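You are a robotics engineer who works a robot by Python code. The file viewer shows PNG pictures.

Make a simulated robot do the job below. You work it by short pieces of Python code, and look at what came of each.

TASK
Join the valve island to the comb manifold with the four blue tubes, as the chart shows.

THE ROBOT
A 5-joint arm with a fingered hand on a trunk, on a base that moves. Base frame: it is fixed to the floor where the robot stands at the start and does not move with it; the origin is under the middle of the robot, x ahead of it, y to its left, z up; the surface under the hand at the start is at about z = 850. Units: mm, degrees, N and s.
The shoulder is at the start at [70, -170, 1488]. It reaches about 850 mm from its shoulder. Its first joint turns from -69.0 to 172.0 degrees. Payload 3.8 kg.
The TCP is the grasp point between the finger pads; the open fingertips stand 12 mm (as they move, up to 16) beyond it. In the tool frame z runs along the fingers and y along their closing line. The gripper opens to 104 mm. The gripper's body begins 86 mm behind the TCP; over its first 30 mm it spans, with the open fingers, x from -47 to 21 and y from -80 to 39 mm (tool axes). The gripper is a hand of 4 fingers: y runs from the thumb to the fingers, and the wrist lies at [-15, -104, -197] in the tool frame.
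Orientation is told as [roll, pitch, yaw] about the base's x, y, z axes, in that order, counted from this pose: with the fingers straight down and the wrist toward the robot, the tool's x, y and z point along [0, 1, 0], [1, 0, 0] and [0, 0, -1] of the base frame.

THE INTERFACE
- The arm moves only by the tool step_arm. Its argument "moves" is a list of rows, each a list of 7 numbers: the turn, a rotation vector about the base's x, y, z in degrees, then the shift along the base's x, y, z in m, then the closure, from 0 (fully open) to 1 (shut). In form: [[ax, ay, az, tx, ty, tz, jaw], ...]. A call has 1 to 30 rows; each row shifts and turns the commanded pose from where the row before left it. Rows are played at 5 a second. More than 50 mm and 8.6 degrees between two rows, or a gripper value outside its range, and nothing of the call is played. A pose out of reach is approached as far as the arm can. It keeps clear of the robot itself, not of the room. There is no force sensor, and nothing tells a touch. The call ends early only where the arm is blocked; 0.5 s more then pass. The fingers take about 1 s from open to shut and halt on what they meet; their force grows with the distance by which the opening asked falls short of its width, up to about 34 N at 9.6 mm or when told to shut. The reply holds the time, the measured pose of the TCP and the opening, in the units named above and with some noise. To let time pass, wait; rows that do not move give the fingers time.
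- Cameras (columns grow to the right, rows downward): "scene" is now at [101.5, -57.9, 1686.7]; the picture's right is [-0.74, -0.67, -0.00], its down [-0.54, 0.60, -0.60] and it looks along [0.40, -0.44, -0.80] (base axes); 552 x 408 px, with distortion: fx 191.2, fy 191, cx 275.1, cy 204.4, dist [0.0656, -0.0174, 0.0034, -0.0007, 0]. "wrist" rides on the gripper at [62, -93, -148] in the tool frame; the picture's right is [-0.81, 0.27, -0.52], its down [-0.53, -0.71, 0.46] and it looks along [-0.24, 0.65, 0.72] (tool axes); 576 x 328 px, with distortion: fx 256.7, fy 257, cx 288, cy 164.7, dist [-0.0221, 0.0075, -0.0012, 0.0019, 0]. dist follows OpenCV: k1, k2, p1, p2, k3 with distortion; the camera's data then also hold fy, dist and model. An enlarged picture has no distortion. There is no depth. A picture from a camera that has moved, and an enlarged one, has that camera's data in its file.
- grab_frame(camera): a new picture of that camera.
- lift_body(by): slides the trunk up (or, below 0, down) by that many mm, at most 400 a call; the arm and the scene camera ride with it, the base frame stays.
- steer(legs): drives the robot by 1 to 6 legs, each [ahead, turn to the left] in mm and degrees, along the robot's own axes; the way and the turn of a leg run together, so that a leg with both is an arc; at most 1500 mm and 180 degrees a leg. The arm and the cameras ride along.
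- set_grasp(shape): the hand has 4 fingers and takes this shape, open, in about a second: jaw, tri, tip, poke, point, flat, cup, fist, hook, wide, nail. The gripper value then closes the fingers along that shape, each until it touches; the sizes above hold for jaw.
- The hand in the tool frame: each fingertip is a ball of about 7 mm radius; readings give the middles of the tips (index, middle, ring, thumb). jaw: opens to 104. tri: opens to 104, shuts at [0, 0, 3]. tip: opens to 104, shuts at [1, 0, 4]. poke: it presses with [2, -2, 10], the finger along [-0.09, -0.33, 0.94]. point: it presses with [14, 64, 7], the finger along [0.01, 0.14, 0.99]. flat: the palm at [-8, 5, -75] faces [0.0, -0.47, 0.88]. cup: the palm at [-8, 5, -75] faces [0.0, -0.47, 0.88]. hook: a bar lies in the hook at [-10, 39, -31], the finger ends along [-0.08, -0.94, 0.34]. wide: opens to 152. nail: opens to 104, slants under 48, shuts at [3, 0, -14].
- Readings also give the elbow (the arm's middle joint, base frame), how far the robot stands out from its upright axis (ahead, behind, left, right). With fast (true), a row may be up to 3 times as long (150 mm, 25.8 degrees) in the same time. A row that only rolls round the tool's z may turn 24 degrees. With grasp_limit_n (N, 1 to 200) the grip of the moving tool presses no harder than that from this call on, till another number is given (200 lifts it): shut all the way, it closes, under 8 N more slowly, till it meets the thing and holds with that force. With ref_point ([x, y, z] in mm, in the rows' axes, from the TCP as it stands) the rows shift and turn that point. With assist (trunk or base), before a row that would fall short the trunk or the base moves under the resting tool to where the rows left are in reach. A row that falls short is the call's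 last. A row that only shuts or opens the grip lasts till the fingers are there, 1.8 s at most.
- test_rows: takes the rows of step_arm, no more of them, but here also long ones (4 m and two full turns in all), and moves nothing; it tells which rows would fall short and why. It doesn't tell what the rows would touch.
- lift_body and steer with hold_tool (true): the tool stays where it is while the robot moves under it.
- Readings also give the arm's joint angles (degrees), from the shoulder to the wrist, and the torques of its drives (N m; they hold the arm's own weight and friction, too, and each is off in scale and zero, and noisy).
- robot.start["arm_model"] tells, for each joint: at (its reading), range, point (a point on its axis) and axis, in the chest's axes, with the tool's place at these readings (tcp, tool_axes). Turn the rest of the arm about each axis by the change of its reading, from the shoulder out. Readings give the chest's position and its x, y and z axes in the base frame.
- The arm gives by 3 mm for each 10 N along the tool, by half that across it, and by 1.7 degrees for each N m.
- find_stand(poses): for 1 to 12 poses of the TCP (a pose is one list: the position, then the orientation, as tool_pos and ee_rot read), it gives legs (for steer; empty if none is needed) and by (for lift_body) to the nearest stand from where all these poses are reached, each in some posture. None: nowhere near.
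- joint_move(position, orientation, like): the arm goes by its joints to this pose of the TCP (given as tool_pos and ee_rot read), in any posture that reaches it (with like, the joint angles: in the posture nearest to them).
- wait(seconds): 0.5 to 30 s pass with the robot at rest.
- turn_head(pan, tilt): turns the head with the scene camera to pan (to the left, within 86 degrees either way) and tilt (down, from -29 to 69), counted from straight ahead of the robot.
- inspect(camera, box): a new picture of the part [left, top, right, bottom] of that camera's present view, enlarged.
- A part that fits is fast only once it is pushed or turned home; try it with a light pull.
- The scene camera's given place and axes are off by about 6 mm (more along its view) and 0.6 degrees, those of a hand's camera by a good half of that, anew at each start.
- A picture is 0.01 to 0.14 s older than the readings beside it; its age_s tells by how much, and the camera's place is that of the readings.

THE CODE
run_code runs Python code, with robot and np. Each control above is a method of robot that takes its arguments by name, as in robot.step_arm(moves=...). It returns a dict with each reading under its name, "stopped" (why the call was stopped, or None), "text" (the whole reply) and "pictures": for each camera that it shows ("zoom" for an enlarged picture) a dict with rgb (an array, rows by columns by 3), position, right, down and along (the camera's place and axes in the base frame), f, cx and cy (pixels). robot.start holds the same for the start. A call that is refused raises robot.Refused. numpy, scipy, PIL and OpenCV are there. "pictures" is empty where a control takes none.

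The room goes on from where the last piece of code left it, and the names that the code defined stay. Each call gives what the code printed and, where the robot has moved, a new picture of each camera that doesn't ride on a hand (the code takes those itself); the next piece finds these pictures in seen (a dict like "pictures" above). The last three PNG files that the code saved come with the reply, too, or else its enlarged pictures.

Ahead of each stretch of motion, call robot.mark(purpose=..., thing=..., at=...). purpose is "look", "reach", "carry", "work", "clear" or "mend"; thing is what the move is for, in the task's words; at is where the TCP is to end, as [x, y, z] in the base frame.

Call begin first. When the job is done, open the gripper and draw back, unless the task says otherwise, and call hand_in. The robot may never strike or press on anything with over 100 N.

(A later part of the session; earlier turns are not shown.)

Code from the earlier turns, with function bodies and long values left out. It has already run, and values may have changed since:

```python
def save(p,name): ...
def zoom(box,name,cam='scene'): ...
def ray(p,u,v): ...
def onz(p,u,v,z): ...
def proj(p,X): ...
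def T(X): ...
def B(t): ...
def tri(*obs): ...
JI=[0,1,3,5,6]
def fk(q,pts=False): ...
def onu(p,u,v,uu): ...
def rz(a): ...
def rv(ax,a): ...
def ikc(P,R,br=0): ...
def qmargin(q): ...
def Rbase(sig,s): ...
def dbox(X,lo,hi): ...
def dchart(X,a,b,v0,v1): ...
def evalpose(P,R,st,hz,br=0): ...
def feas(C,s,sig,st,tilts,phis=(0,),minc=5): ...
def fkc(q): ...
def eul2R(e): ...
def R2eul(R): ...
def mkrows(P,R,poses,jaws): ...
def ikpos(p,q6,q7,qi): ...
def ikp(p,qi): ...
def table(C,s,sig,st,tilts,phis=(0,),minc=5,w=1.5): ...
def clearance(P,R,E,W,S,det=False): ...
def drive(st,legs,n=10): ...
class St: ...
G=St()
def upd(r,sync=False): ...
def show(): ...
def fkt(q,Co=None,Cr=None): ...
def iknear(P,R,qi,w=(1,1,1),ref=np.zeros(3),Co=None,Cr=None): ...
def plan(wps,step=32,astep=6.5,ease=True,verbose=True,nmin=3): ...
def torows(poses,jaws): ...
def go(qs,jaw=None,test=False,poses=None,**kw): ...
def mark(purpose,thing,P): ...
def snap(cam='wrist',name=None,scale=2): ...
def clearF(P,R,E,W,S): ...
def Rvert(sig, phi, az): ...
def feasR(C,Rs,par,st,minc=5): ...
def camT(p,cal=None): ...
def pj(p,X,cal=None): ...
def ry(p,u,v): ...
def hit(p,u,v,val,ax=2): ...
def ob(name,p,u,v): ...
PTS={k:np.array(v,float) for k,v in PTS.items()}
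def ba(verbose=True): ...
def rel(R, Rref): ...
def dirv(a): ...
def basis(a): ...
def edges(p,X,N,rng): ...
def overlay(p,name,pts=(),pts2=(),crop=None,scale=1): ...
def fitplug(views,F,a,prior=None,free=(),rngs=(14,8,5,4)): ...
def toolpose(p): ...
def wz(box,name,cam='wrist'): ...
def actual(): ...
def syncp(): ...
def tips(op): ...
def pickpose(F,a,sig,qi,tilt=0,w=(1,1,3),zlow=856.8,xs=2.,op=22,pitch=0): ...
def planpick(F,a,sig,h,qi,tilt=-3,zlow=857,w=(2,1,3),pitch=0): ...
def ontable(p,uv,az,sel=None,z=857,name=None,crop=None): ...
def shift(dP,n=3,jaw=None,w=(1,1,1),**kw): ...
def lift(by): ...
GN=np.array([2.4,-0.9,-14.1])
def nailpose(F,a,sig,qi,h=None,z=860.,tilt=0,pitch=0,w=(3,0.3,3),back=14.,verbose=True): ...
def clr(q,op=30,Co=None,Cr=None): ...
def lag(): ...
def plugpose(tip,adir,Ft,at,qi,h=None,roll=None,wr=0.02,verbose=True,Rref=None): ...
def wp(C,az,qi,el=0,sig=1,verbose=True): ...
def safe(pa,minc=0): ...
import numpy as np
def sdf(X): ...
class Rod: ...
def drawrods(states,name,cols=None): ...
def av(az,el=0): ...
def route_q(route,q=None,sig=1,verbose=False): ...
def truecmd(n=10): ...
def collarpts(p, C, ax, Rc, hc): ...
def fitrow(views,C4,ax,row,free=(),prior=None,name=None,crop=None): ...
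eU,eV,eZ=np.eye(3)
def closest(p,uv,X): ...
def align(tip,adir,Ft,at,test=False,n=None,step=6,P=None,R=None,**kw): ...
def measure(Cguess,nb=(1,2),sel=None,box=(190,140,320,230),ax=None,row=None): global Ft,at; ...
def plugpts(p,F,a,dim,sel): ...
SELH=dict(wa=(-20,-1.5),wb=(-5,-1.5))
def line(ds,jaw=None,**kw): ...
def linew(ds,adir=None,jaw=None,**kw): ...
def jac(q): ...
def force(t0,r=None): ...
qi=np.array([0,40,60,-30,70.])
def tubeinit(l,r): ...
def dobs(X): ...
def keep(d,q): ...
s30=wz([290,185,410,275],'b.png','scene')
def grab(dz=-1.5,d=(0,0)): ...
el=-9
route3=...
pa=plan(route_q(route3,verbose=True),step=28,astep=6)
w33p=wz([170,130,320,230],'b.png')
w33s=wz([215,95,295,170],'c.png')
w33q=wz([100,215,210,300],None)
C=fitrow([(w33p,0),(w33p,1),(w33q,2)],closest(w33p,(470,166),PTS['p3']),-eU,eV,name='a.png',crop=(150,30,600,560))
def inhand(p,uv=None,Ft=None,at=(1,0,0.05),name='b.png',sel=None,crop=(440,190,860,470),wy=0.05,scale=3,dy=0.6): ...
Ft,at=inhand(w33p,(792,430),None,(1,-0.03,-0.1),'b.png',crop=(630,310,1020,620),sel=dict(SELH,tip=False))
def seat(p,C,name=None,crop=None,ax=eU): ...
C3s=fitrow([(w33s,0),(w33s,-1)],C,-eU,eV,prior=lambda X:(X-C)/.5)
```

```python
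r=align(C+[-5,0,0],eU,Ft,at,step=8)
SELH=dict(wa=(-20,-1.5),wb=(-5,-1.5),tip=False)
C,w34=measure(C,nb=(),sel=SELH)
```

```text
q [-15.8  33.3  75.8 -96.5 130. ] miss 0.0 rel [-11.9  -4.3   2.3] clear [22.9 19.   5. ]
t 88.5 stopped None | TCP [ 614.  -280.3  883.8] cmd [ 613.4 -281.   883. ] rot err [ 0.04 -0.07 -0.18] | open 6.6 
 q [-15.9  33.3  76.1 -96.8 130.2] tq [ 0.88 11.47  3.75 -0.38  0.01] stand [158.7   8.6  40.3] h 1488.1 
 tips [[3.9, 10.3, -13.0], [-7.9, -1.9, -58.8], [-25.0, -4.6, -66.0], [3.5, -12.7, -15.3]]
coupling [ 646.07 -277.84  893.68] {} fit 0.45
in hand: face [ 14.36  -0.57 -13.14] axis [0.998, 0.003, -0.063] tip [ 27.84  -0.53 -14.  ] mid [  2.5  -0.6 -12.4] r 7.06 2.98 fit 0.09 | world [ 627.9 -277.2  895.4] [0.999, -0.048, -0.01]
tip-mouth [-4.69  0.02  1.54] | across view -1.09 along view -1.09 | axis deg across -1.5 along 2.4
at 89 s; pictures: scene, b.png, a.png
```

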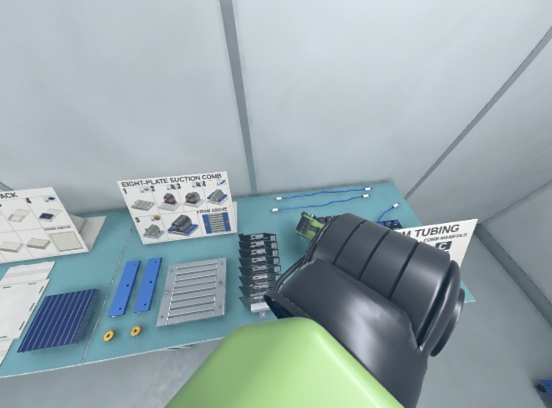

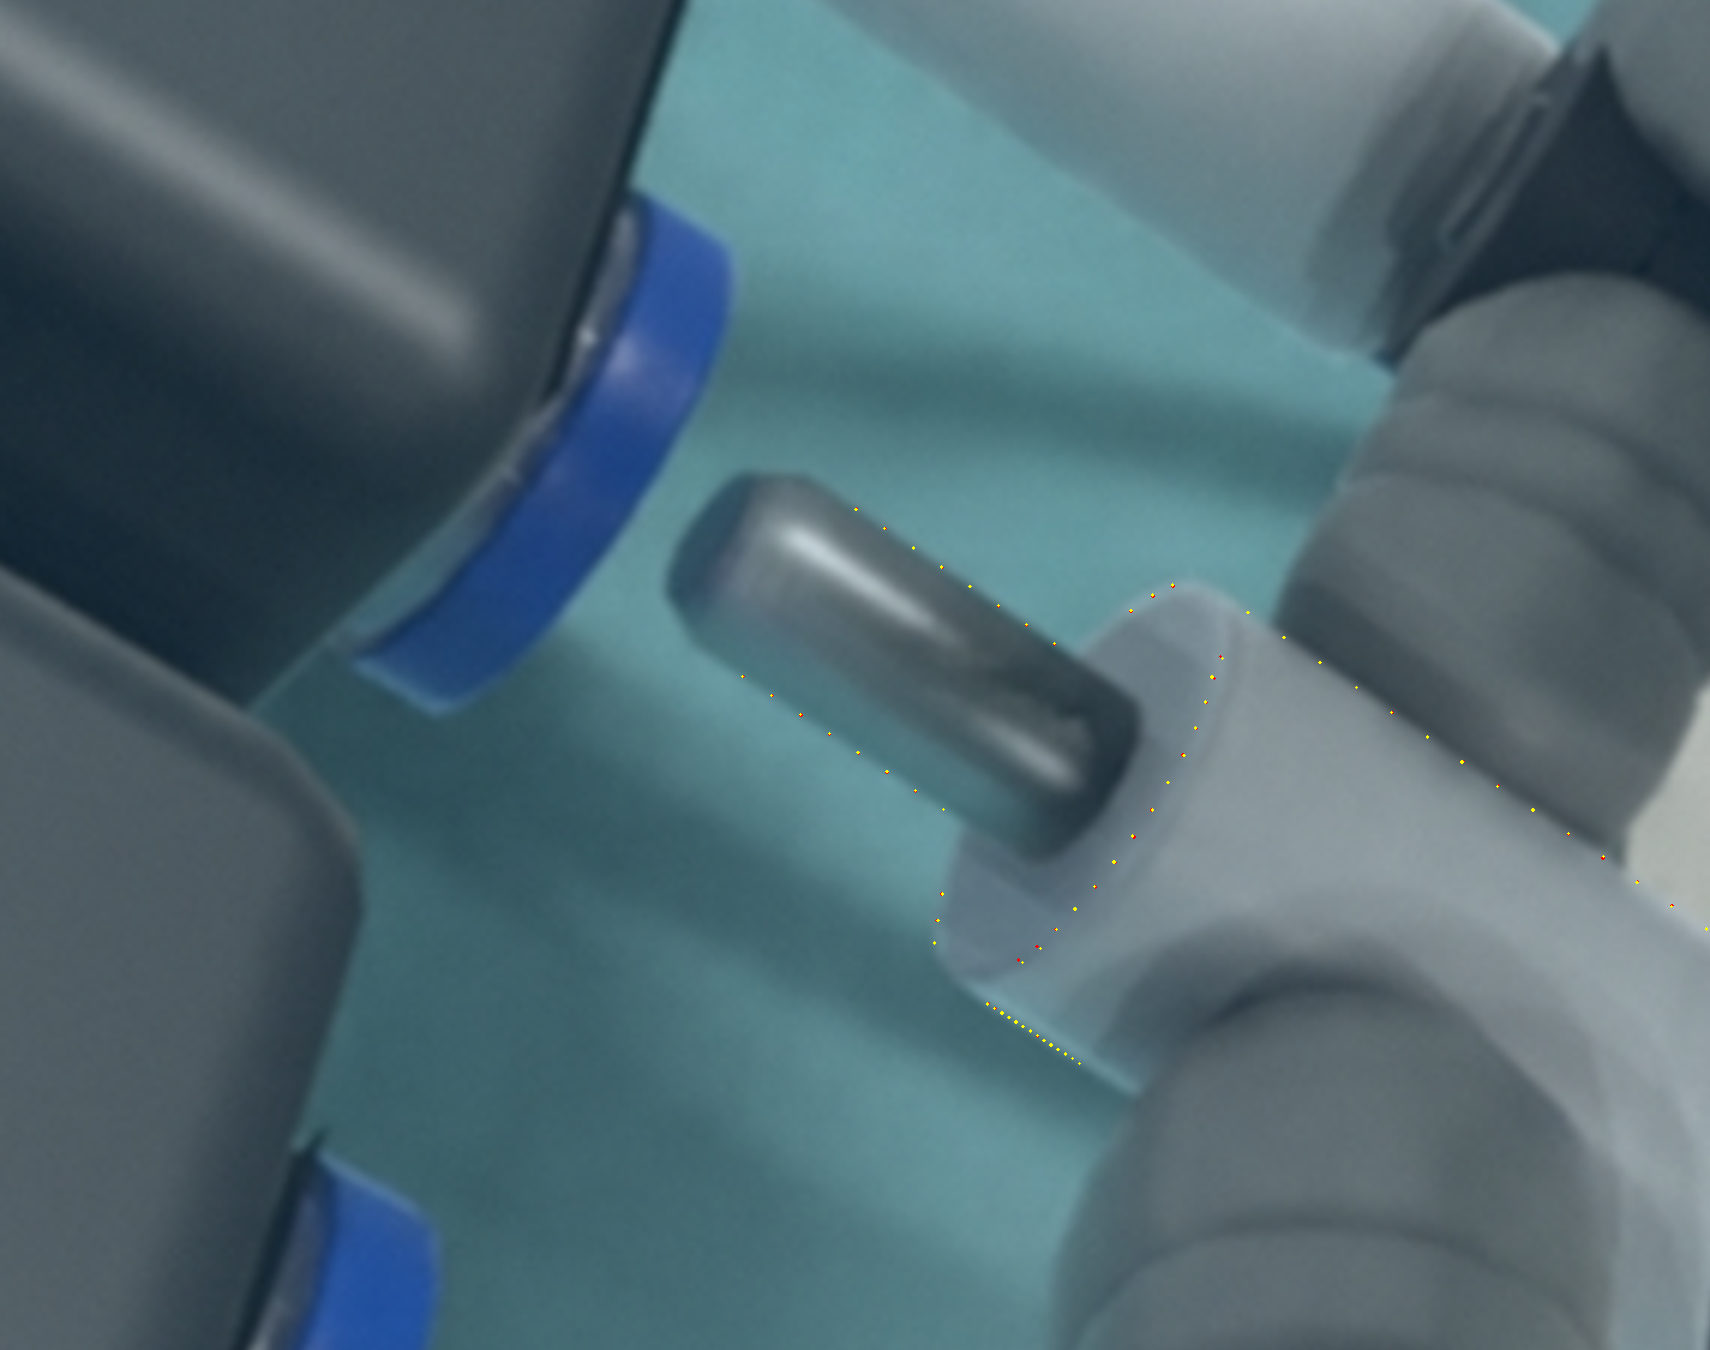

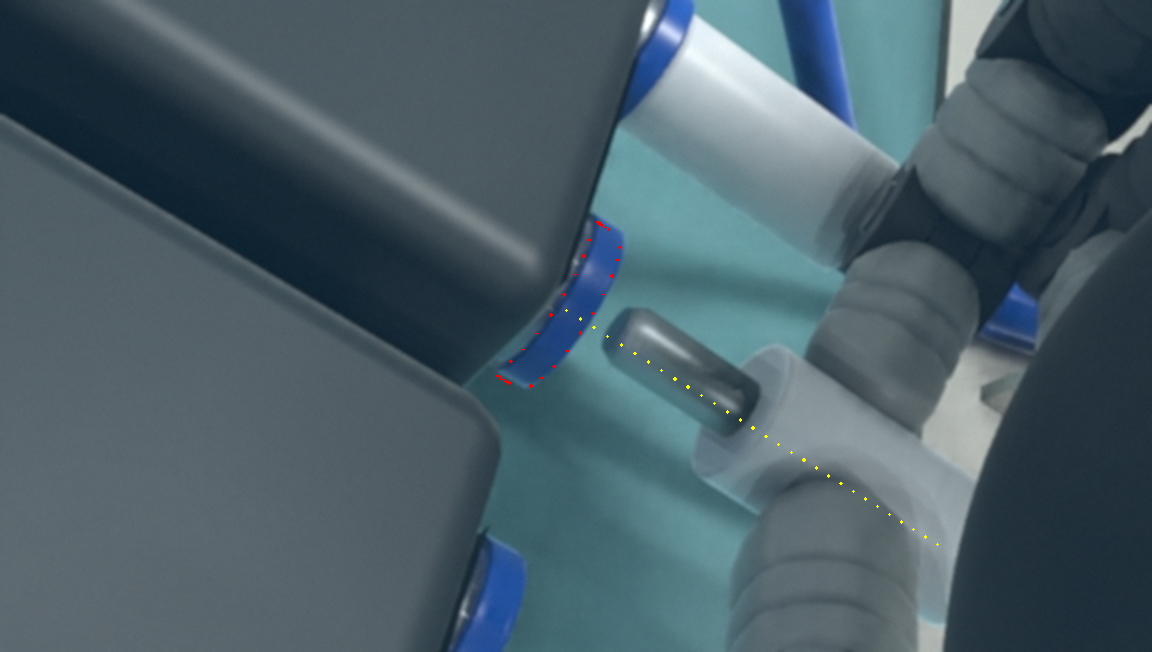

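```python
mark('work','second blue tube into valve coupling 3',G.P+[19,0,-1])
T0=np.array(G.r['joint torques'])[JI]
r=linew([(1.5,0.4,-0.8),(4,0.4,-0.8),(6.5,0.4,-0.8),(8.5,0.4,-0.8)]); lag(); force(T0)
w35=wz([190,140,320,230],'a.png')
```

```text
t 90.2 stopped None | TCP [ 620.4 -281.8  882.6] cmd [ 621.9 -280.6  882.1] rot err [-0.02  0.02 -0.2 ] | open 6.6 
 q [-14.4  33.3  74.3 -96.3 129.4] tq [ 3.48 13.15  3.22 -0.11  0.  ] stand [158.4   8.4  40.3] h 1488.2 
 tips [[3.9, 10.3, -13.0], [-7.9, -1.9, -58.8], [-25.0, -4.6, -66.0], [3.5, -12.7, -15.3]]
actual-cmd [-0.26  0.62  0.69] tip heights [897.3 894.9]
hand pushes with [1.7 1.3 1.6] N; rest [ 1.15  0.87 -1.43  0.01 -0.06]
at 90 s; pictures: scene, a.png
```

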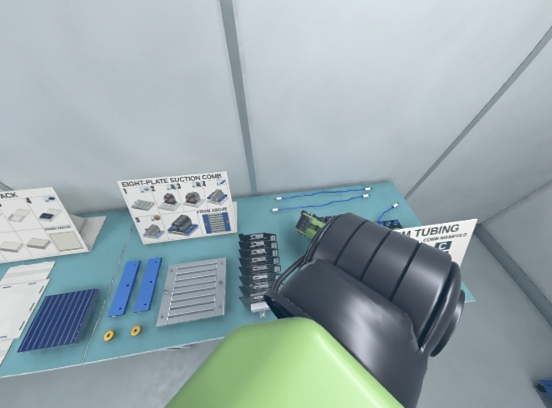

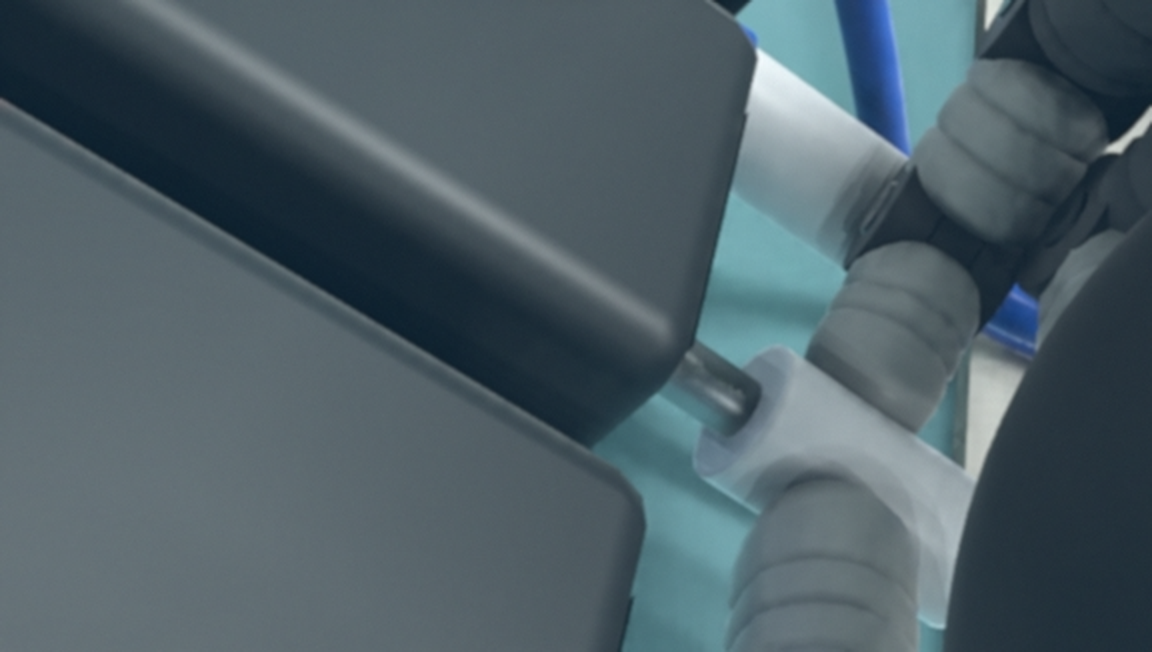

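```python
r=linew([(3,0.3,0),(6,0.7,-0.3),(9,1.2,-0.6),(12,1.7,-0.9),(15,2,-1.1),(18,2.2,-1.2)],grasp_limit_n=20); P,R=lag(); force(T0)
print('grip centre',P+R@GN)
w36=wz([220,150,330,240],'a.png')
```

```text
t 91.9 stopped None | TCP [ 632.6 -279.3  884.2] cmd [ 639.9 -278.2  880.9] rot err [-0.24  0.1  -0.22] | open 5.8 
 q [-11.8  33.6  71.2 -95.1 127.8] tq [11.81 16.57  6.91  1.74  0.2 ] stand [156.4   7.7  40.2] h 1488.0 
 tips [[3.9, 10.3, -13.0], [-7.9, -1.9, -58.8], [-25.0, -4.6, -66.0], [1.9, -10.9, -16.4]]
actual-cmd [-6.23 -0.68  2.03] tip heights [897.4 896.6]
hand pushes with [11.3  8.4  6.7] N; rest [ 1.83  1.22 -2.33  0.02 -0.09]
grip centre [ 637.33 -275.42  896.35]
at 92 s; pictures: scene, a.png
```

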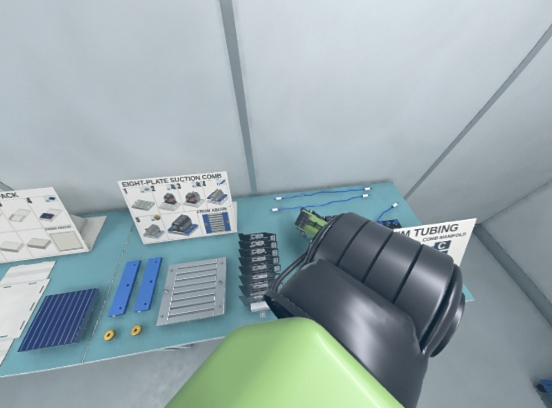

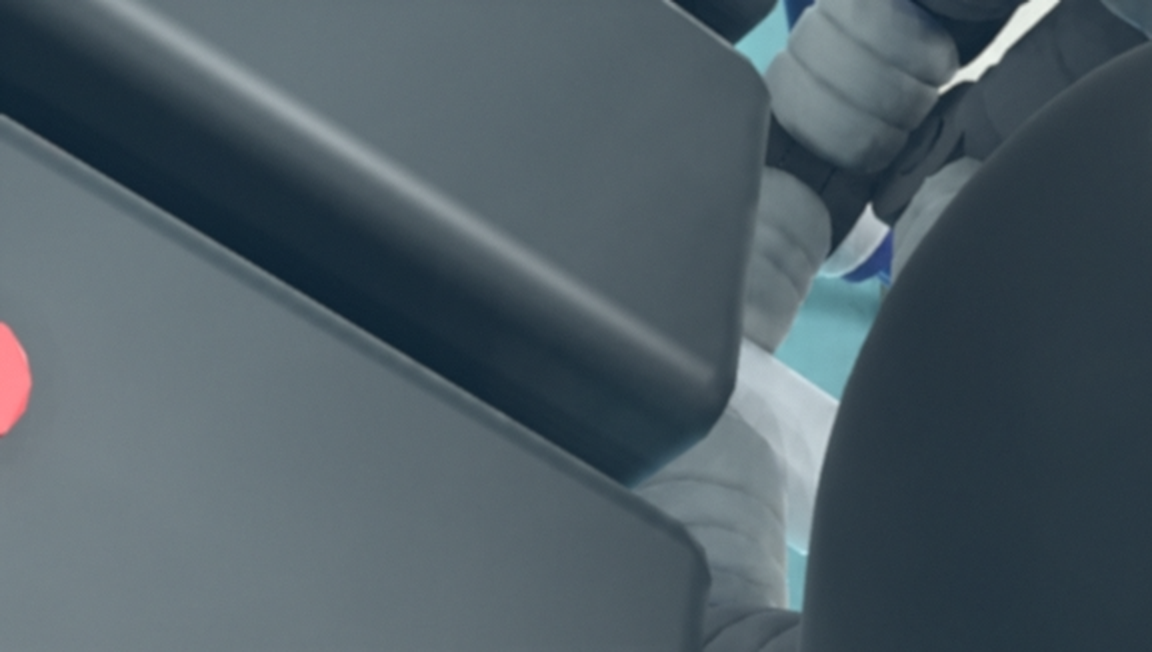

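```python
r=linew([(-4,-0.5,0.2),(-9,-1.2,0.6),(-14,-1.8,0.9)]); P,R=lag(); force(T0); print('grip centre',P+R@GN)
w37=wz([220,150,330,240],'a.png')
```

```text
t 92.7 stopped None | TCP [ 630.1 -279.1  883.7] cmd [ 625.9 -280.1  881.8] rot err [ 0.16 -0.49  0.2 ] | open 5.9 
 q [-13.5  33.7  73.5 -95.5 128.9] tq [ 0.24  8.58  3.56 -0.62 -0.06] stand [160.8   7.6  40.3] h 1488.0 
 tips [[3.9, 10.3, -13.0], [-7.9, -1.9, -58.8], [-25.0, -4.6, -66.0], [3.9, -10.7, -16.3]]
actual-cmd [5.63 1.88 1.74] tip heights [898.1 897.1]
hand pushes with [-2.8  1.6 -1. ] N; rest [ 0.11 -0.77 -0.07 -0.04  0.04]
grip centre [ 635.03 -274.71  897.02]
at 93 s; pictures: scene, a.png
```

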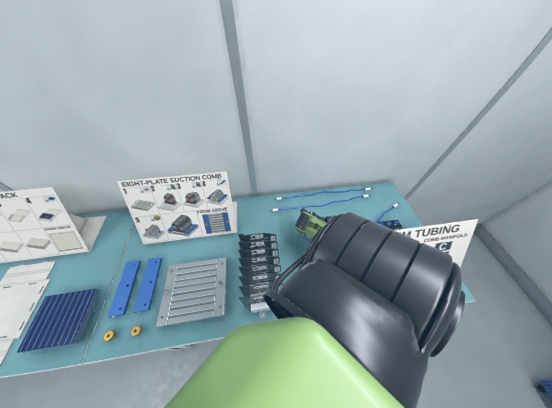

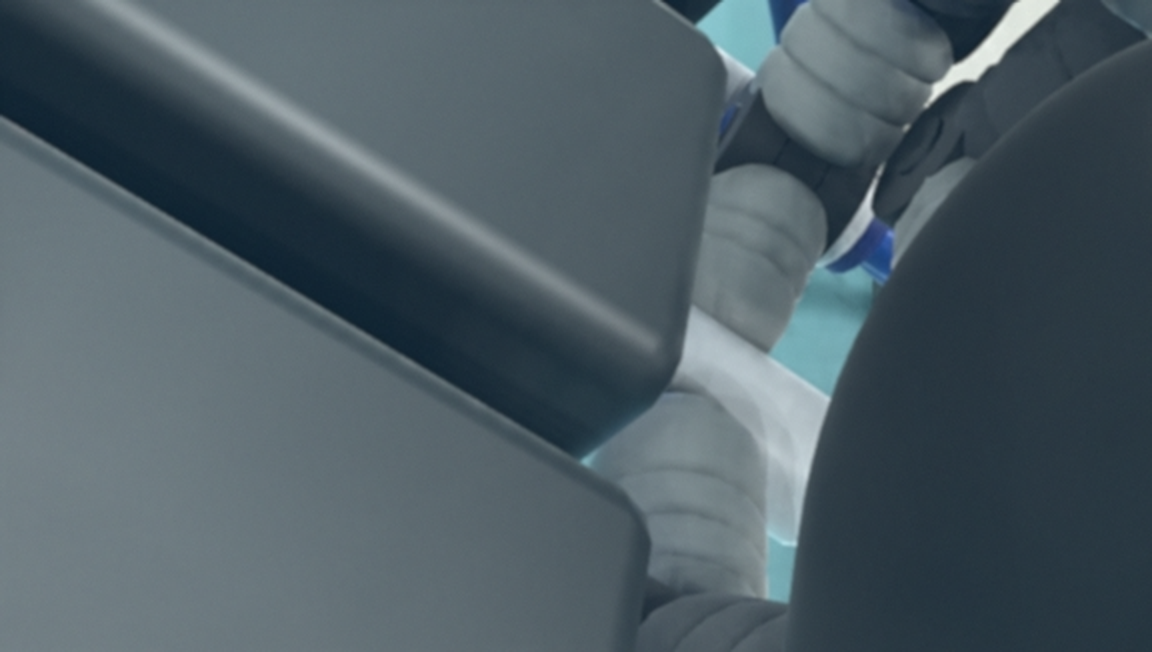

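```python
def release(what,du=5,op=0.78):
    mark('clear',what,G.P+[0,5,70]); r=linew([(du,0,0)]*2,jaw=[1,op]); lag()
release('second blue tube, latched in coupling 3')
a2=dirv(93.7); F2=PTS['t2']+a2*14; a1=dirv(91); F1=PTS['t1']+a1*14
for h in (1488,1450):
    for tl in (0,-3): print('t2',h,tl,end=' '); nailpose(F2,a2,1,qi,h=h,z=857,tilt=tl,w=(3,0.1,3))
for h in (1450,1420,1390):
    for tl in (-4,-8,-12): print('t1',h,tl,end=' '); nailpose(F1,a1,1,qi,h=h,z=857,tilt=tl,w=(3,0.1,3))
print('far ends',hit(s30,718,38,857),hit(s30,701,99,857),hit(s30,985,169,857))
route2=[((843,-50,890),av(93)),((835,-200,1020),av(75)),((790,-400,1110),av(45)),((720,-430,1100),av(28)),((662,-405,1045),av(17)),((620,-330,988),av(10)),((596,-265,935),av(3)),((595,-240,895),av(0)),((633,-240,895),av(0))]
res=[]
for Lg,mu in [(50,1.0),(62,0.9),(80,0.6)]:
    rr=Rod(tubeinit((843,-45),(872,-553)),Lg=Lg,mu=mu); S=rr.carry(route2); res+=[S[2],S[4],S[-1]]
drawrods(res,'a.png')
```

```text
t 94.4 stopped None | TCP [ 631.8 -280.   883.3] cmd [ 630.9 -280.1  881.8] rot err [ 0.11 -0.28  0.06] | open 27.6 
 q [-13.   33.8  72.8 -95.4 128.6] tq [ 1.81 11.7   2.96 -0.36 -0.02] stand [158.5   9.7  40.3] h 1488.1 
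 tips [[2.0, 21.9, -14.1], [-7.6, -2.7, -47.9], [-25.3, -7.2, -55.7], [3.6, -20.2, -16.0]]
actual-cmd [ 2.09 -0.4   2.2 ] tip heights [902.1 895.4]
t2 1488 0 q [ 19.9  25.3  34.1 -26.2  31.8] miss 0.0 tilt,pitch,yaw [-0.  -5.9  0. ] clear [30.9 17.   4. ]
t2 1488 -3 q [ 17.5  25.6  35.9 -22.4  34.6] miss 0.0 tilt,pitch,yaw [-3.  -3.4  0. ] clear [31.7 17.   4. ]
t2 1450 0 q [ 13.5  27.4  52.1 -39.5  33.6] miss 0.0 tilt,pitch,yaw [-0.  -8.1  0. ] clear [30.8 17.   4. ]
t2 1450 -3 q [ 11.2  27.8  53.6 -35.4  36.6] miss 0.0 tilt,pitch,yaw [-3.  -5.5  0. ] clear [31.7 17.   4. ]
t1 1450 -4 q [32.1 29.3 10.8 -2.2 26.1] miss 3.71 tilt,pitch,yaw [-12.3  -5.4  -5.4] clear [ 7.5 21.   3. ]
t1 1450 -8 q [32.  29.3 10.8 -1.9 26.1] miss 3.7 tilt,pitch,yaw [-12.5  -5.4  -5.6] clear [ 7.6 21.   3. ]
t1 1450 -12 q [31.9 29.3 10.8 -1.5 26. ] miss 3.69 tilt,pitch,yaw [-12.7  -5.5  -5.8] clear [ 7.7 21.   3. ]
t1 1420 -4 q [ 26.7  30.6  32.5 -29.7  29.9] miss 0.0 tilt,pitch,yaw [-4.  -8.8  0. ] clear [ 1.3 21.   3. ]
t1 1420 -8 q [ 22.9  31.1  36.1 -25.6  34.1] miss 0.0 tilt,pitch,yaw [-8.  -5.8  0. ] clear [ 2.8 21.   3. ]
t1 1420 -12 q [ 20.   31.6  37.7 -19.8  38.2] miss 0.0 tilt,pitch,yaw [-12.  -2.   0.] clear [ 4.4 21.   3. ]
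t1 1390 -4 q [ 22.   32.3  46.1 -40.2  31.2] miss 0.0 tilt,pitch,yaw [ -4.  -10.9   0. ] clear [ 1.3 21.   3. ]
t1 1390 -8 q [ 18.5  32.9  49.  -35.6  35.6] miss 0.0 tilt,pitch,yaw [-8.  -7.7  0. ] clear [ 2.8 21.   3. ]
t1 1390 -12 q [ 15.4  33.6  50.6 -29.8  40.1] miss 0.0 tilt,pitch,yaw [-12.   -3.8   0. ] clear [ 4.4 21.   3. ]
far ends [ 922.01 -580.2   857.  ] [ 876.93 -550.25  857.  ] [ 805.3  -693.77  857.  ]
at 94 s; pictures: scene, a.png
```

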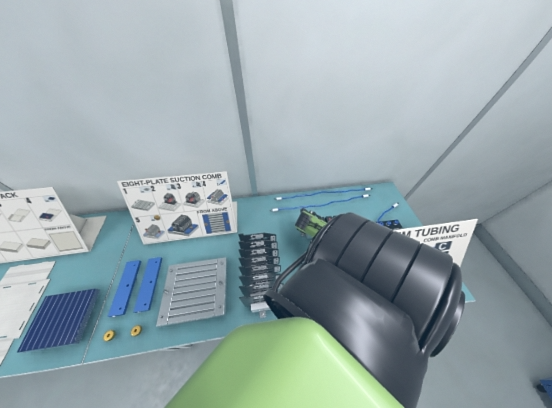

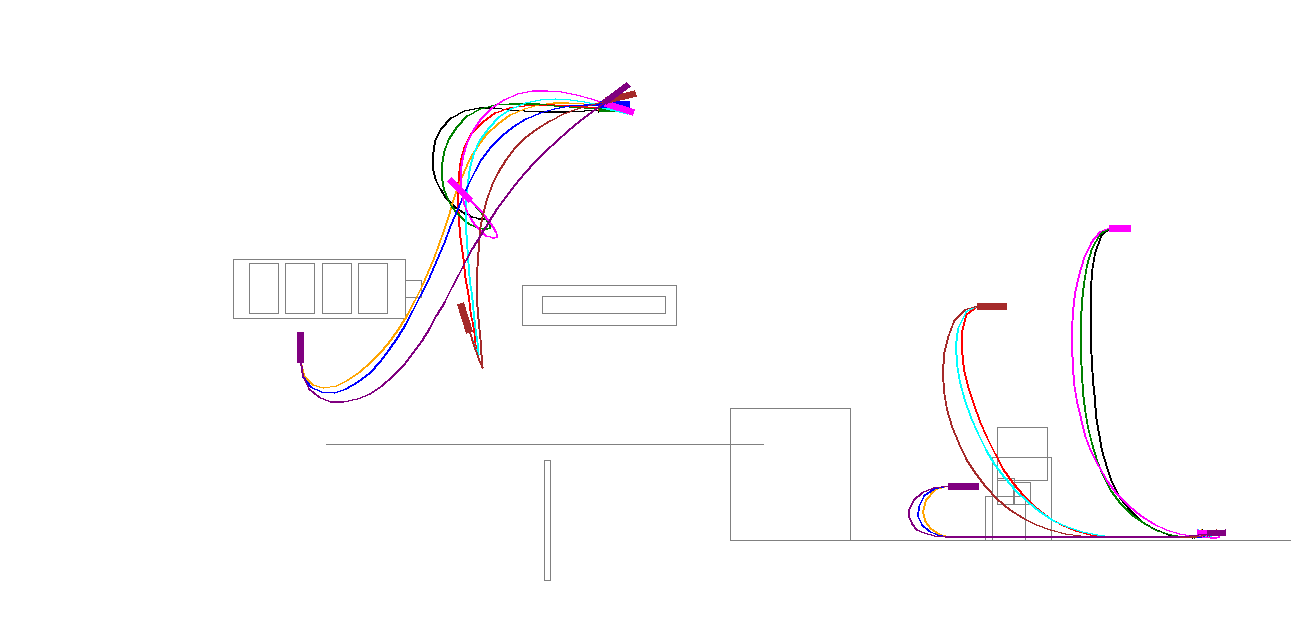

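```python
qg=nailpose(F2,a2,1,qi,z=857,tilt=-4,w=(3,0.1,3)); qh=nailpose(F2,a2,1,qg,z=857+42,tilt=-4,w=(3,0.1,3))
c0=G.P+G.R@GN
q1_=keep((-4,2,22),G.q); q2_=wp(c0+[0,18,85],10,q1_); q3_=wp((735,-165,1000),52,q2_,el=-3); q4_=wp((825,-65,955),88,q3_,el=-3)
pa=plan([q1_,q2_,q3_,q4_,qh],step=30,astep=6.5); print([round(clr(q,26)[0]) for q in pa])
mark('reach','third blue tube, left end',fkt(qg)[0])
r=go(safe(pa,4),jaw=0.78); lag()
w38=wz([180,140,330,290],'a.png'); print(pj(w38,F2))
s38=wz([290,180,410,270],'b.png','scene')
```

```text
q [ 16.9  25.7  36.2 -21.   35.4] miss 0.0 tilt,pitch,yaw [-4.  -2.5  0. ] clear [32. 17.  4.]
q [ 10.1  28.2  55.3 -35.1  37.8] miss 0.0 tilt,pitch,yaw [-4.  -4.8  0. ] clear [67.9 23.   2. ]
[ 634.51 -258.59  980.25] 10 q [ -26.   42.  100. -103.  129.] miss 0.0 rel [-13.   0.  -0.] clear [40. 26.  5.]
(735, -165, 1000) 52 q [-19.  45. 101. -81.  92.] miss 0.0 rel [-5. -0.  0.] clear [55. 26.  5.]
(825, -65, 955) 88 q [ -1.  34.  77. -49.  50.] miss 0.0 rel [-6. -0.  0.] clear [73.  5.  0.]
rows 21 min clearance [ 9.4 19.   5. ] at row 0 joint margin 4.3
[9, 16, 28, 37, 40, 38, 38, 40, 43, 48, 55, 64, 68, 66, 67, 70, 73, 73, 69, 68, 68]
t 99.1 stopped None | TCP [845.1 -46.8 886. ] cmd [845.7 -48.7 885.2] rot err [0.47 0.04 0.04] | open 24.1 
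 q [  9.8  28.   56.  -35.3  38. ] tq [11.66 10.53  5.3   0.44 -0.01] stand [157.8   7.5  40.3] h 1487.8 
 tips [[2.6, 19.2, -13.0], [-7.6, -2.7, -47.9], [-25.3, -7.2, -55.7], [3.8, -19.5, -15.8]]
actual-cmd [-1.15  3.01  1.34] tip heights [900.7 900.6]
[555.66 328.  ]
at 99 s; pictures: scene, a.png, b.png
```

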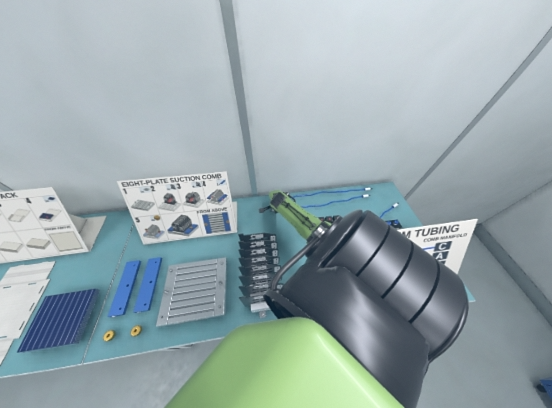

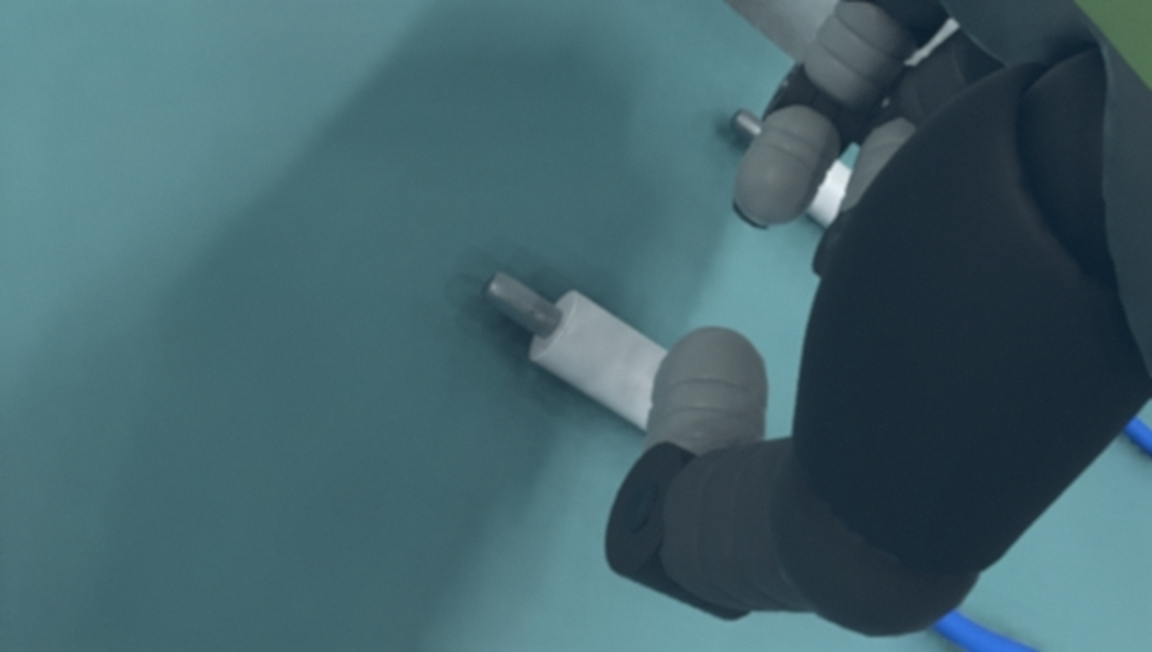

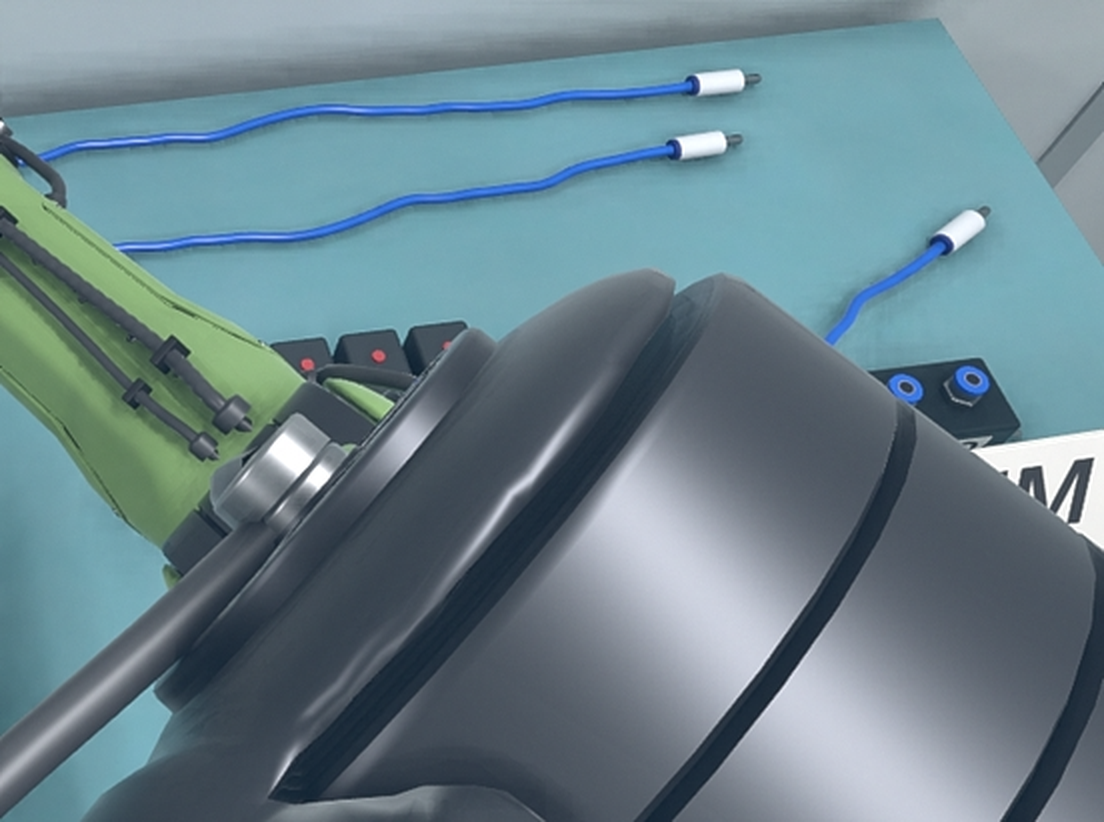

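```python
F,a=ontable(w38,(552,326),93.7,sel=dict(wa=(-20,-1.5),wb=(-24,-1.5)),z=858.5); F=hit(w38,*pj(w38,F),858.3)
G.P=actual()[0]
qg=nailpose(F,a,1,G.q,z=856.0,tilt=-4,w=(3,0.1,3),back=15.5)
pa=plan([qg],step=12)
r=go(pa,jaw=0.79); lag()
w39=wz([200,130,330,270],'a.png')
```

```text
face [845.3 -31.7 856.9] az 93.4 fit 0.11 | tool [16.2 -0.4 28.6] [ 1.    0.01 -0.08] | at z [844.3 -31.2 858.5]
q [ 17.9  25.6  34.4 -20.1  35.3] miss 0.0 tilt,pitch,yaw [-4.  -2.4  0. ] clear [31. 17.  4.]
rows 7 min clearance [31. 17.  4.] at row 6 joint margin 22.6
t 100.9 stopped None | TCP [846.1 -49.8 843.7] cmd [847.4 -49.5 842.1] rot err [ 0.02 -0.1   0.03] | open 22.6 
 q [ 17.4  25.7  35.2 -20.3  35.5] tq [11.    9.11  3.87  0.26 -0.03] stand [158.    9.   40.3] h 1487.9 
 tips [[1.3, 17.6, -13.2], [-7.6, -2.7, -47.9], [-25.3, -7.2, -55.7], [3.8, -19.5, -15.8]]
actual-cmd [-0.12  0.99  0.87] tip heights [857.3 857.2]
at 101 s; pictures: scene, a.png
```

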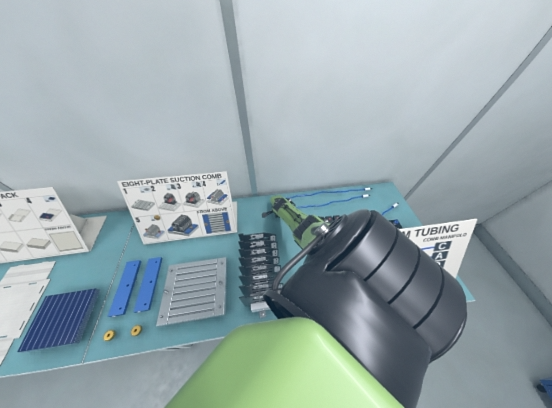

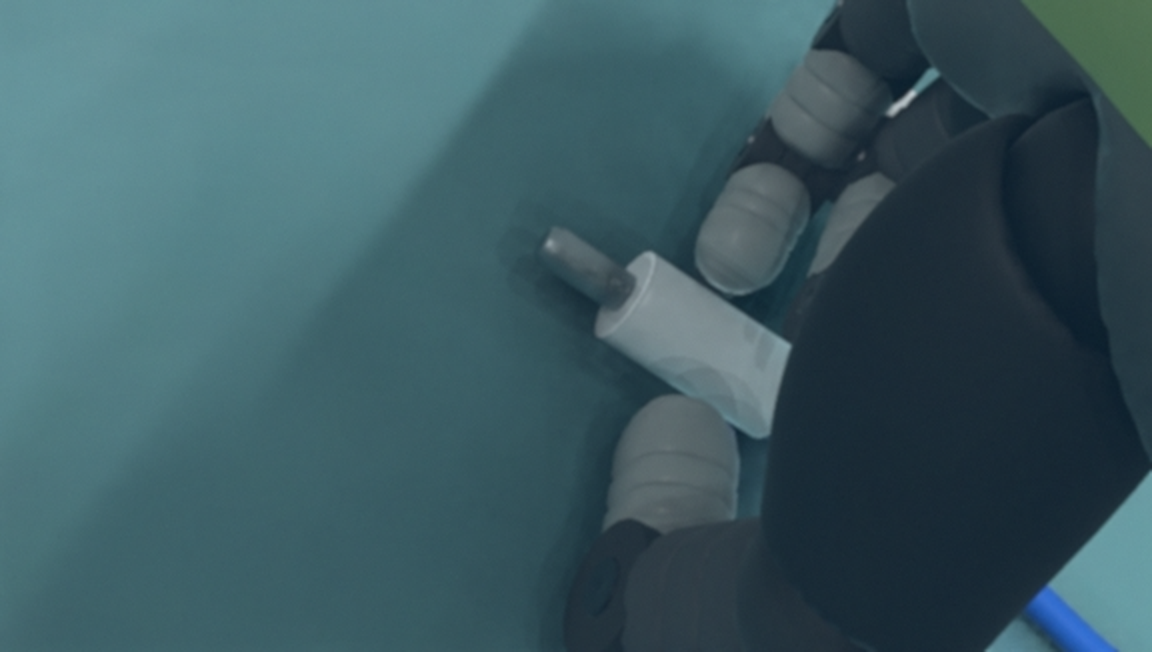

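```python
grab(-1.3)
mark('carry','third blue tube to valve coupling 2',(600,-244,882))
r=shift([0,-3,24],3); lag()
w40=wz([200,130,330,270],'a.png'); Ft,at=inhand(w40,(627,298),None,(1,0,-0.05),None)
```

```text
t 102.6 stopped None | TCP [849.4 -49.6 843.7] cmd [847.4 -49.5 840.8] rot err [ 0.14 -0.28  0.14] | open 8.9 
 q [ 18.   25.7  34.  -19.4  35.3] tq [9.48 9.31 3.46 0.11 0.  ] stand [158.    9.1  40.3] h 1487.9 
 tips [[3.3, 10.1, -14.5], [-7.9, -3.5, -54.2], [-24.4, -7.7, -60.9], [2.4, -12.8, -15.7]]
actual-cmd [1.54 0.47 2.64] tip heights [858.5 858. ]
t 103.6 stopped None | TCP [849.  -53.7 863.7] cmd [847.4 -52.5 864.8] rot err [ 0.31 -0.07 -0.23] | open 9.0 
 q [ 12.6  27.3  46.5 -27.3  38.4] tq [11.12 11.7   5.07  0.36  0.02] stand [159.7   8.3  40.3] h 1488.1 
 tips [[4.1, 11.1, -13.8], [-7.9, -2.7, -59.2], [-25.6, -4.3, -65.9], [2.4, -12.8, -15.7]]
actual-cmd [ 2.34 -0.99 -0.62] tip heights [878.7 878.7]
in hand: face [ 16.66   0.77 -13.36] axis [0.997, 0.072, -0.033] tip [ 30.12   1.75 -13.8 ] mid [  2.5  -0.3 -12.9] r 7.3 2.3 fit 0.4 | world [848.6 -36.3 876.8] [0.025, 1.0, -0.006]
at 104 s; pictures: scene, a.png
```

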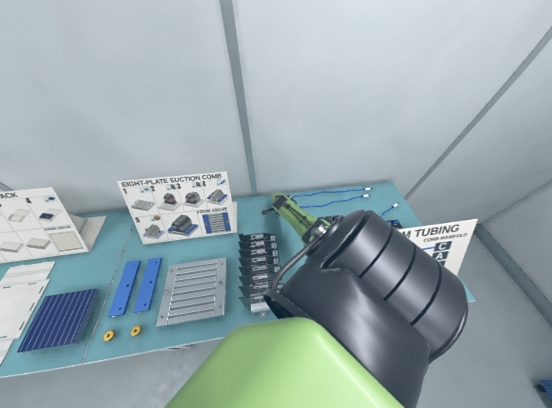

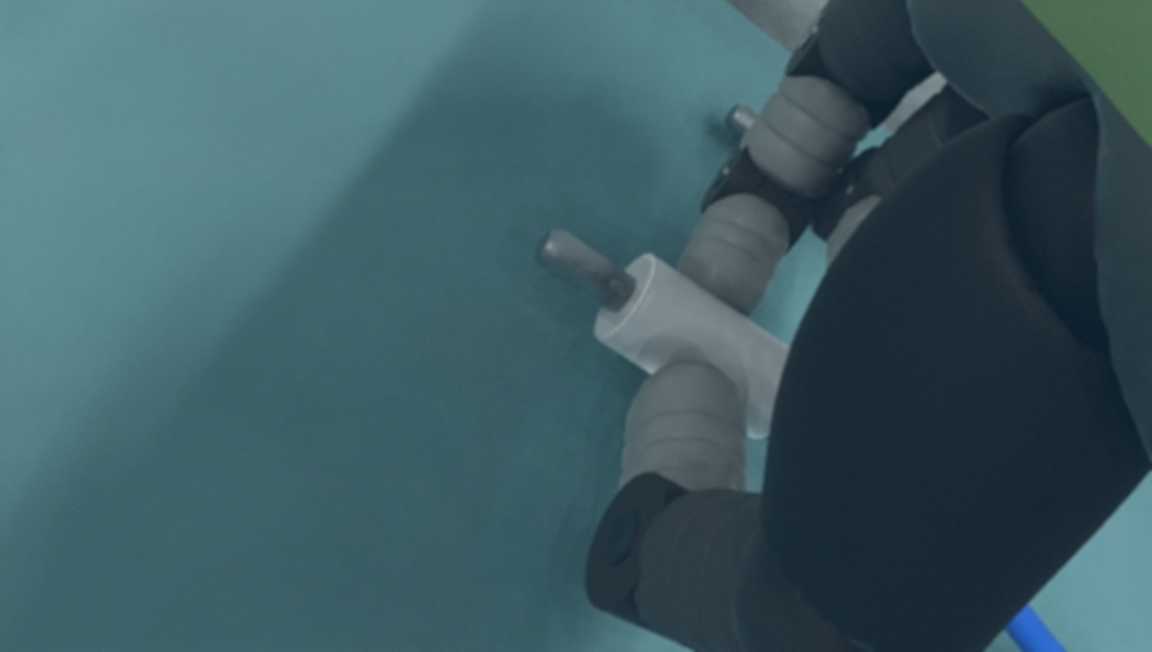

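```python
el=-2
route2=[((838,-190,1010),av(75,el)),((790,-400,1105),av(42,el)),((720,-430,1095),av(27,el)),((660,-400,1045),av(17,el)),((620,-325,988),av(10,el)),((597,-260,937),av(3,el)),((597,-240,896),av(0,el))]
pa=plan(route_q(route2,verbose=True),step=32,astep=6.3); print([round(clr(q,16)[0]) for q in pa])
r=go(safe(pa,4),grasp_limit_n=12); lag()
w41=snap('wrist','a.png'); w41p=wz([170,130,320,230],'b.png')
```

```text
(838, -190, 1010) 75.0 q [-16.  52.  84. -50.  78.] miss 0.0 rel [-13.  -0.   0.] clear [73.  7.  0.]
(790, -400, 1105) 42.0 q [-56.  81.  91. -76. 143.] miss 0.0 rel [-35.   0.   0.] clear [99. 11.  0.]
(720, -430, 1095) 27.0 q [-52.  71.  94. -91. 142.] miss 0.0 rel [-40.   0.  -0.] clear [55. 11.  0.]
(660, -400, 1045) 17.0 q [-44.  59.  97. -98. 137.] miss 0.0 rel [-32.   0.  -0.] clear [25. 10.  0.]
(620, -325, 988) 10.0 q [ -34.   46.   98. -101.  133.] miss 0.0 rel [-20.   0.  -0.] clear [31.  9.  0.]
(597, -260, 937) 3.0 q [ -26.   36.   95. -102.  132.] miss 0.0 rel [-11.   0.  -0.] clear [44.  8.  0.]
(597, -240, 896) 0.0 q [-21.  31.  86. -96. 133.] miss 0.0 rel [-6.  0. -0.] clear [47. 17.  5.]
rows 30 min clearance [23.6 10.   0. ] at row 21 joint margin 5.7
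[60, 68, 64, 52, 52, 60, 70, 83, 88, 93, 99, 99, 99, 99, 99, 91, 72, 54, 41, 32, 24, 24, 27, 30, 34, 39, 44, 47, 47, 47]
t 109.8 stopped None | TCP [ 594.7 -244.3  880.1] cmd [ 594.2 -242.5  882.2] rot err [ 0.25 -0.16 -0.17] | open 6.4 
 q [-20.4  31.2  85.2 -95.3 132.6] tq [ 0.68 10.22  4.04 -0.28  0.03] stand [159.7   8.3  40.3] h 1488.1 
 tips [[4.8, 8.5, -13.0], [-7.9, -2.7, -59.2], [-25.6, -4.3, -65.9], [3.3, -12.3, -15.0]]
actual-cmd [ 0.34 -1.22 -1.87] tip heights [894.  893.8]
at 111 s; pictures: scene, a.png, b.png
```

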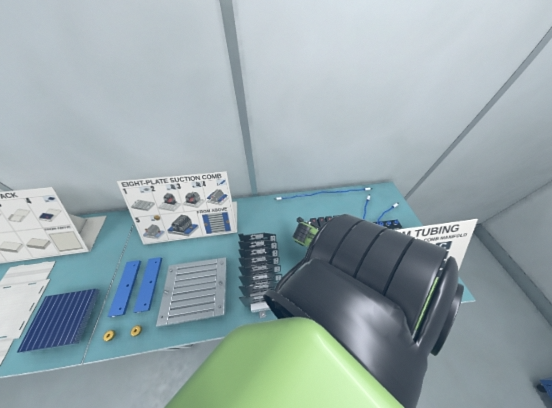

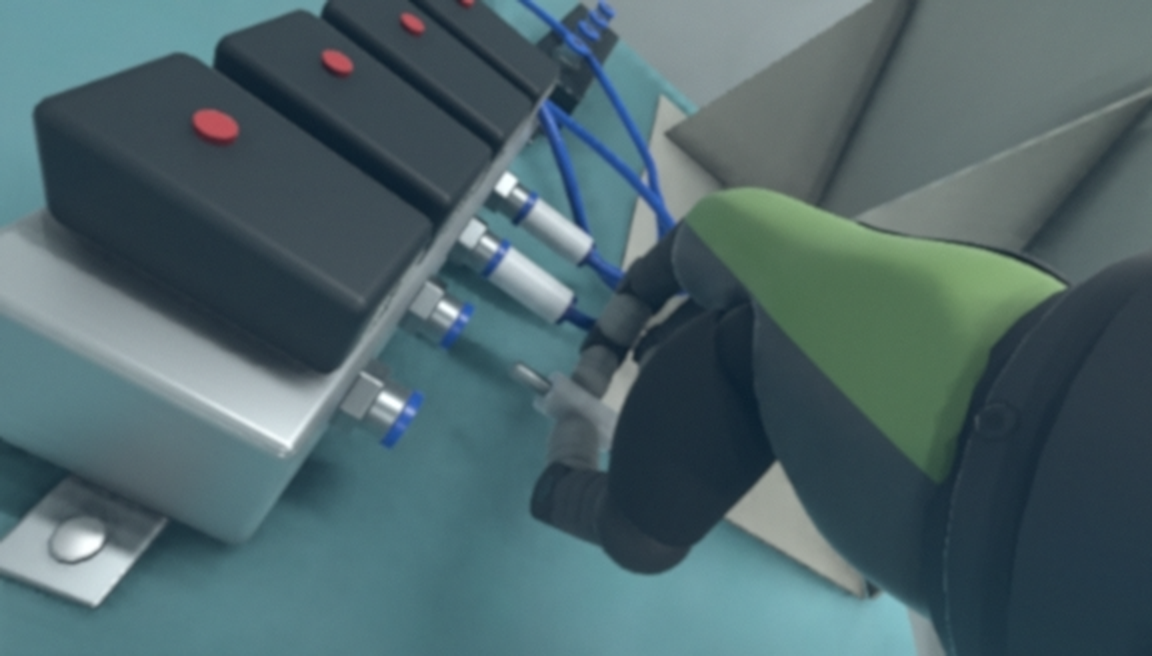

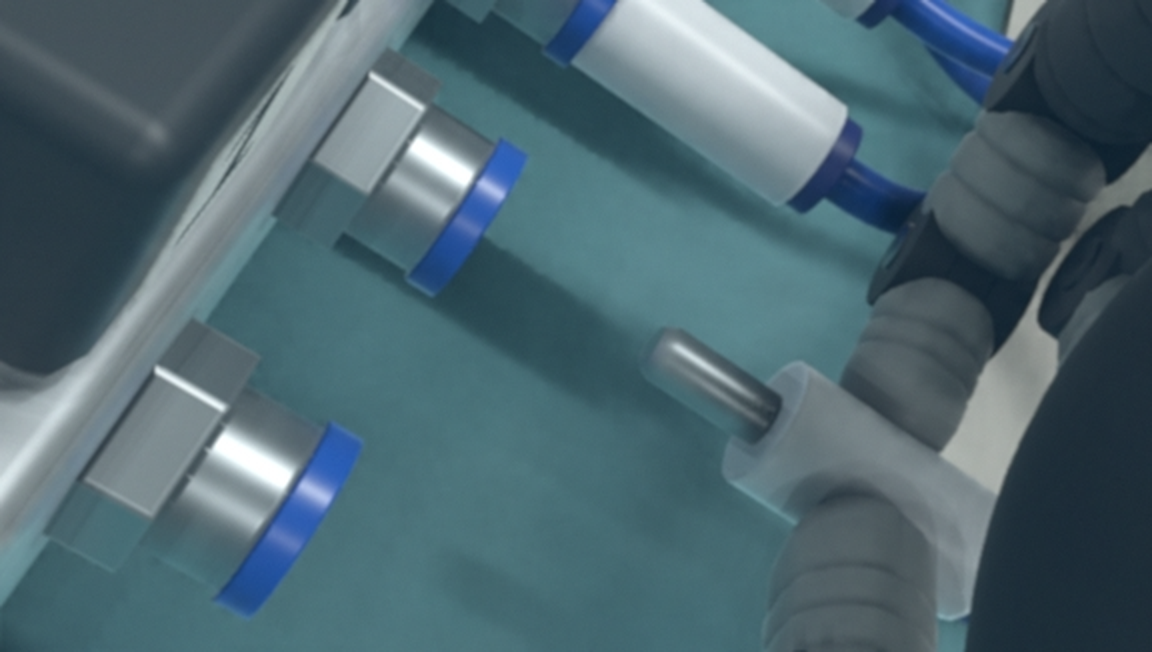

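```python
w41s=wz([215,85,315,175],None)
C=fitrow([(w41p,0),(w41p,1)],closest(w41p,(480,225),PTS['p2']),-eU,eV)
seat(w41s,C-eV*36.3); seat(w41s,C-eV*72.6,'c.png')
Ft,at=inhand(w41p,(767,420),None,(1,0.02,-0.05),None)
r=align(C+[-5,0,0],eU,Ft,at,step=8)
C,w42=measure(C,nb=(1,),sel=SELH)
```

```text
coupling [ 646.34 -241.63  894.45] {} fit 0.4
gap between sleeve and collar 0.02 mm; lean [-0.   0.5  0.4] fit 0.02
gap between sleeve and collar -0.13 mm; lean [ 0.  -0.1 -0.2] fit 0.15
in hand: face [ 17.61  -1.45 -14.12] axis [0.997, -0.01, -0.077] tip [ 31.07  -1.58 -15.16] mid [  2.5  -1.3 -13. ] r 7.03 3.02 fit 0.08 | world [ 612.6 -240.8  894. ] [0.999, 0.019, 0.047]
q [-16.   31.2  81.2 -98.3 129.2] miss 0.01 rel [-8.1 -4.4  0.4] clear [29.5 17.   5. ]
t 112.2 stopped None | TCP [ 608.2 -245.   882.7] cmd [ 608.8 -243.2  883.6] rot err [ 0.14 -0.35 -0.02] | open 5.7 
 q [-16.1  31.3  80.7 -97.6 129.4] tq [ 3.26 13.81  3.07 -0.09  0.01] stand [156.    9.2  40.3] h 1488.5 
 tips [[4.5, 9.0, -12.8], [-7.9, -2.7, -59.2], [-25.6, -4.3, -65.9], [3.6, -13.2, -15.2]]
coupling [ 647.16 -240.91  895.08] {} fit 0.25
in hand: face [ 16.73  -0.58 -11.7 ] axis [0.997, 0.065, 0.047] tip [ 30.19   0.3  -11.06] mid [  2.5  -1.5 -12.4] r 6.92 2.36 fit 0.39 | world [ 626.4 -241.7  893.5] [0.99, -0.092, -0.11]
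tip-mouth [-7.44 -2.01 -3.04] | across view 0.58 along view 3.59 | axis deg across 0.4 along 8.2
at 112 s; pictures: scene, c.png, b.png, a.png
```

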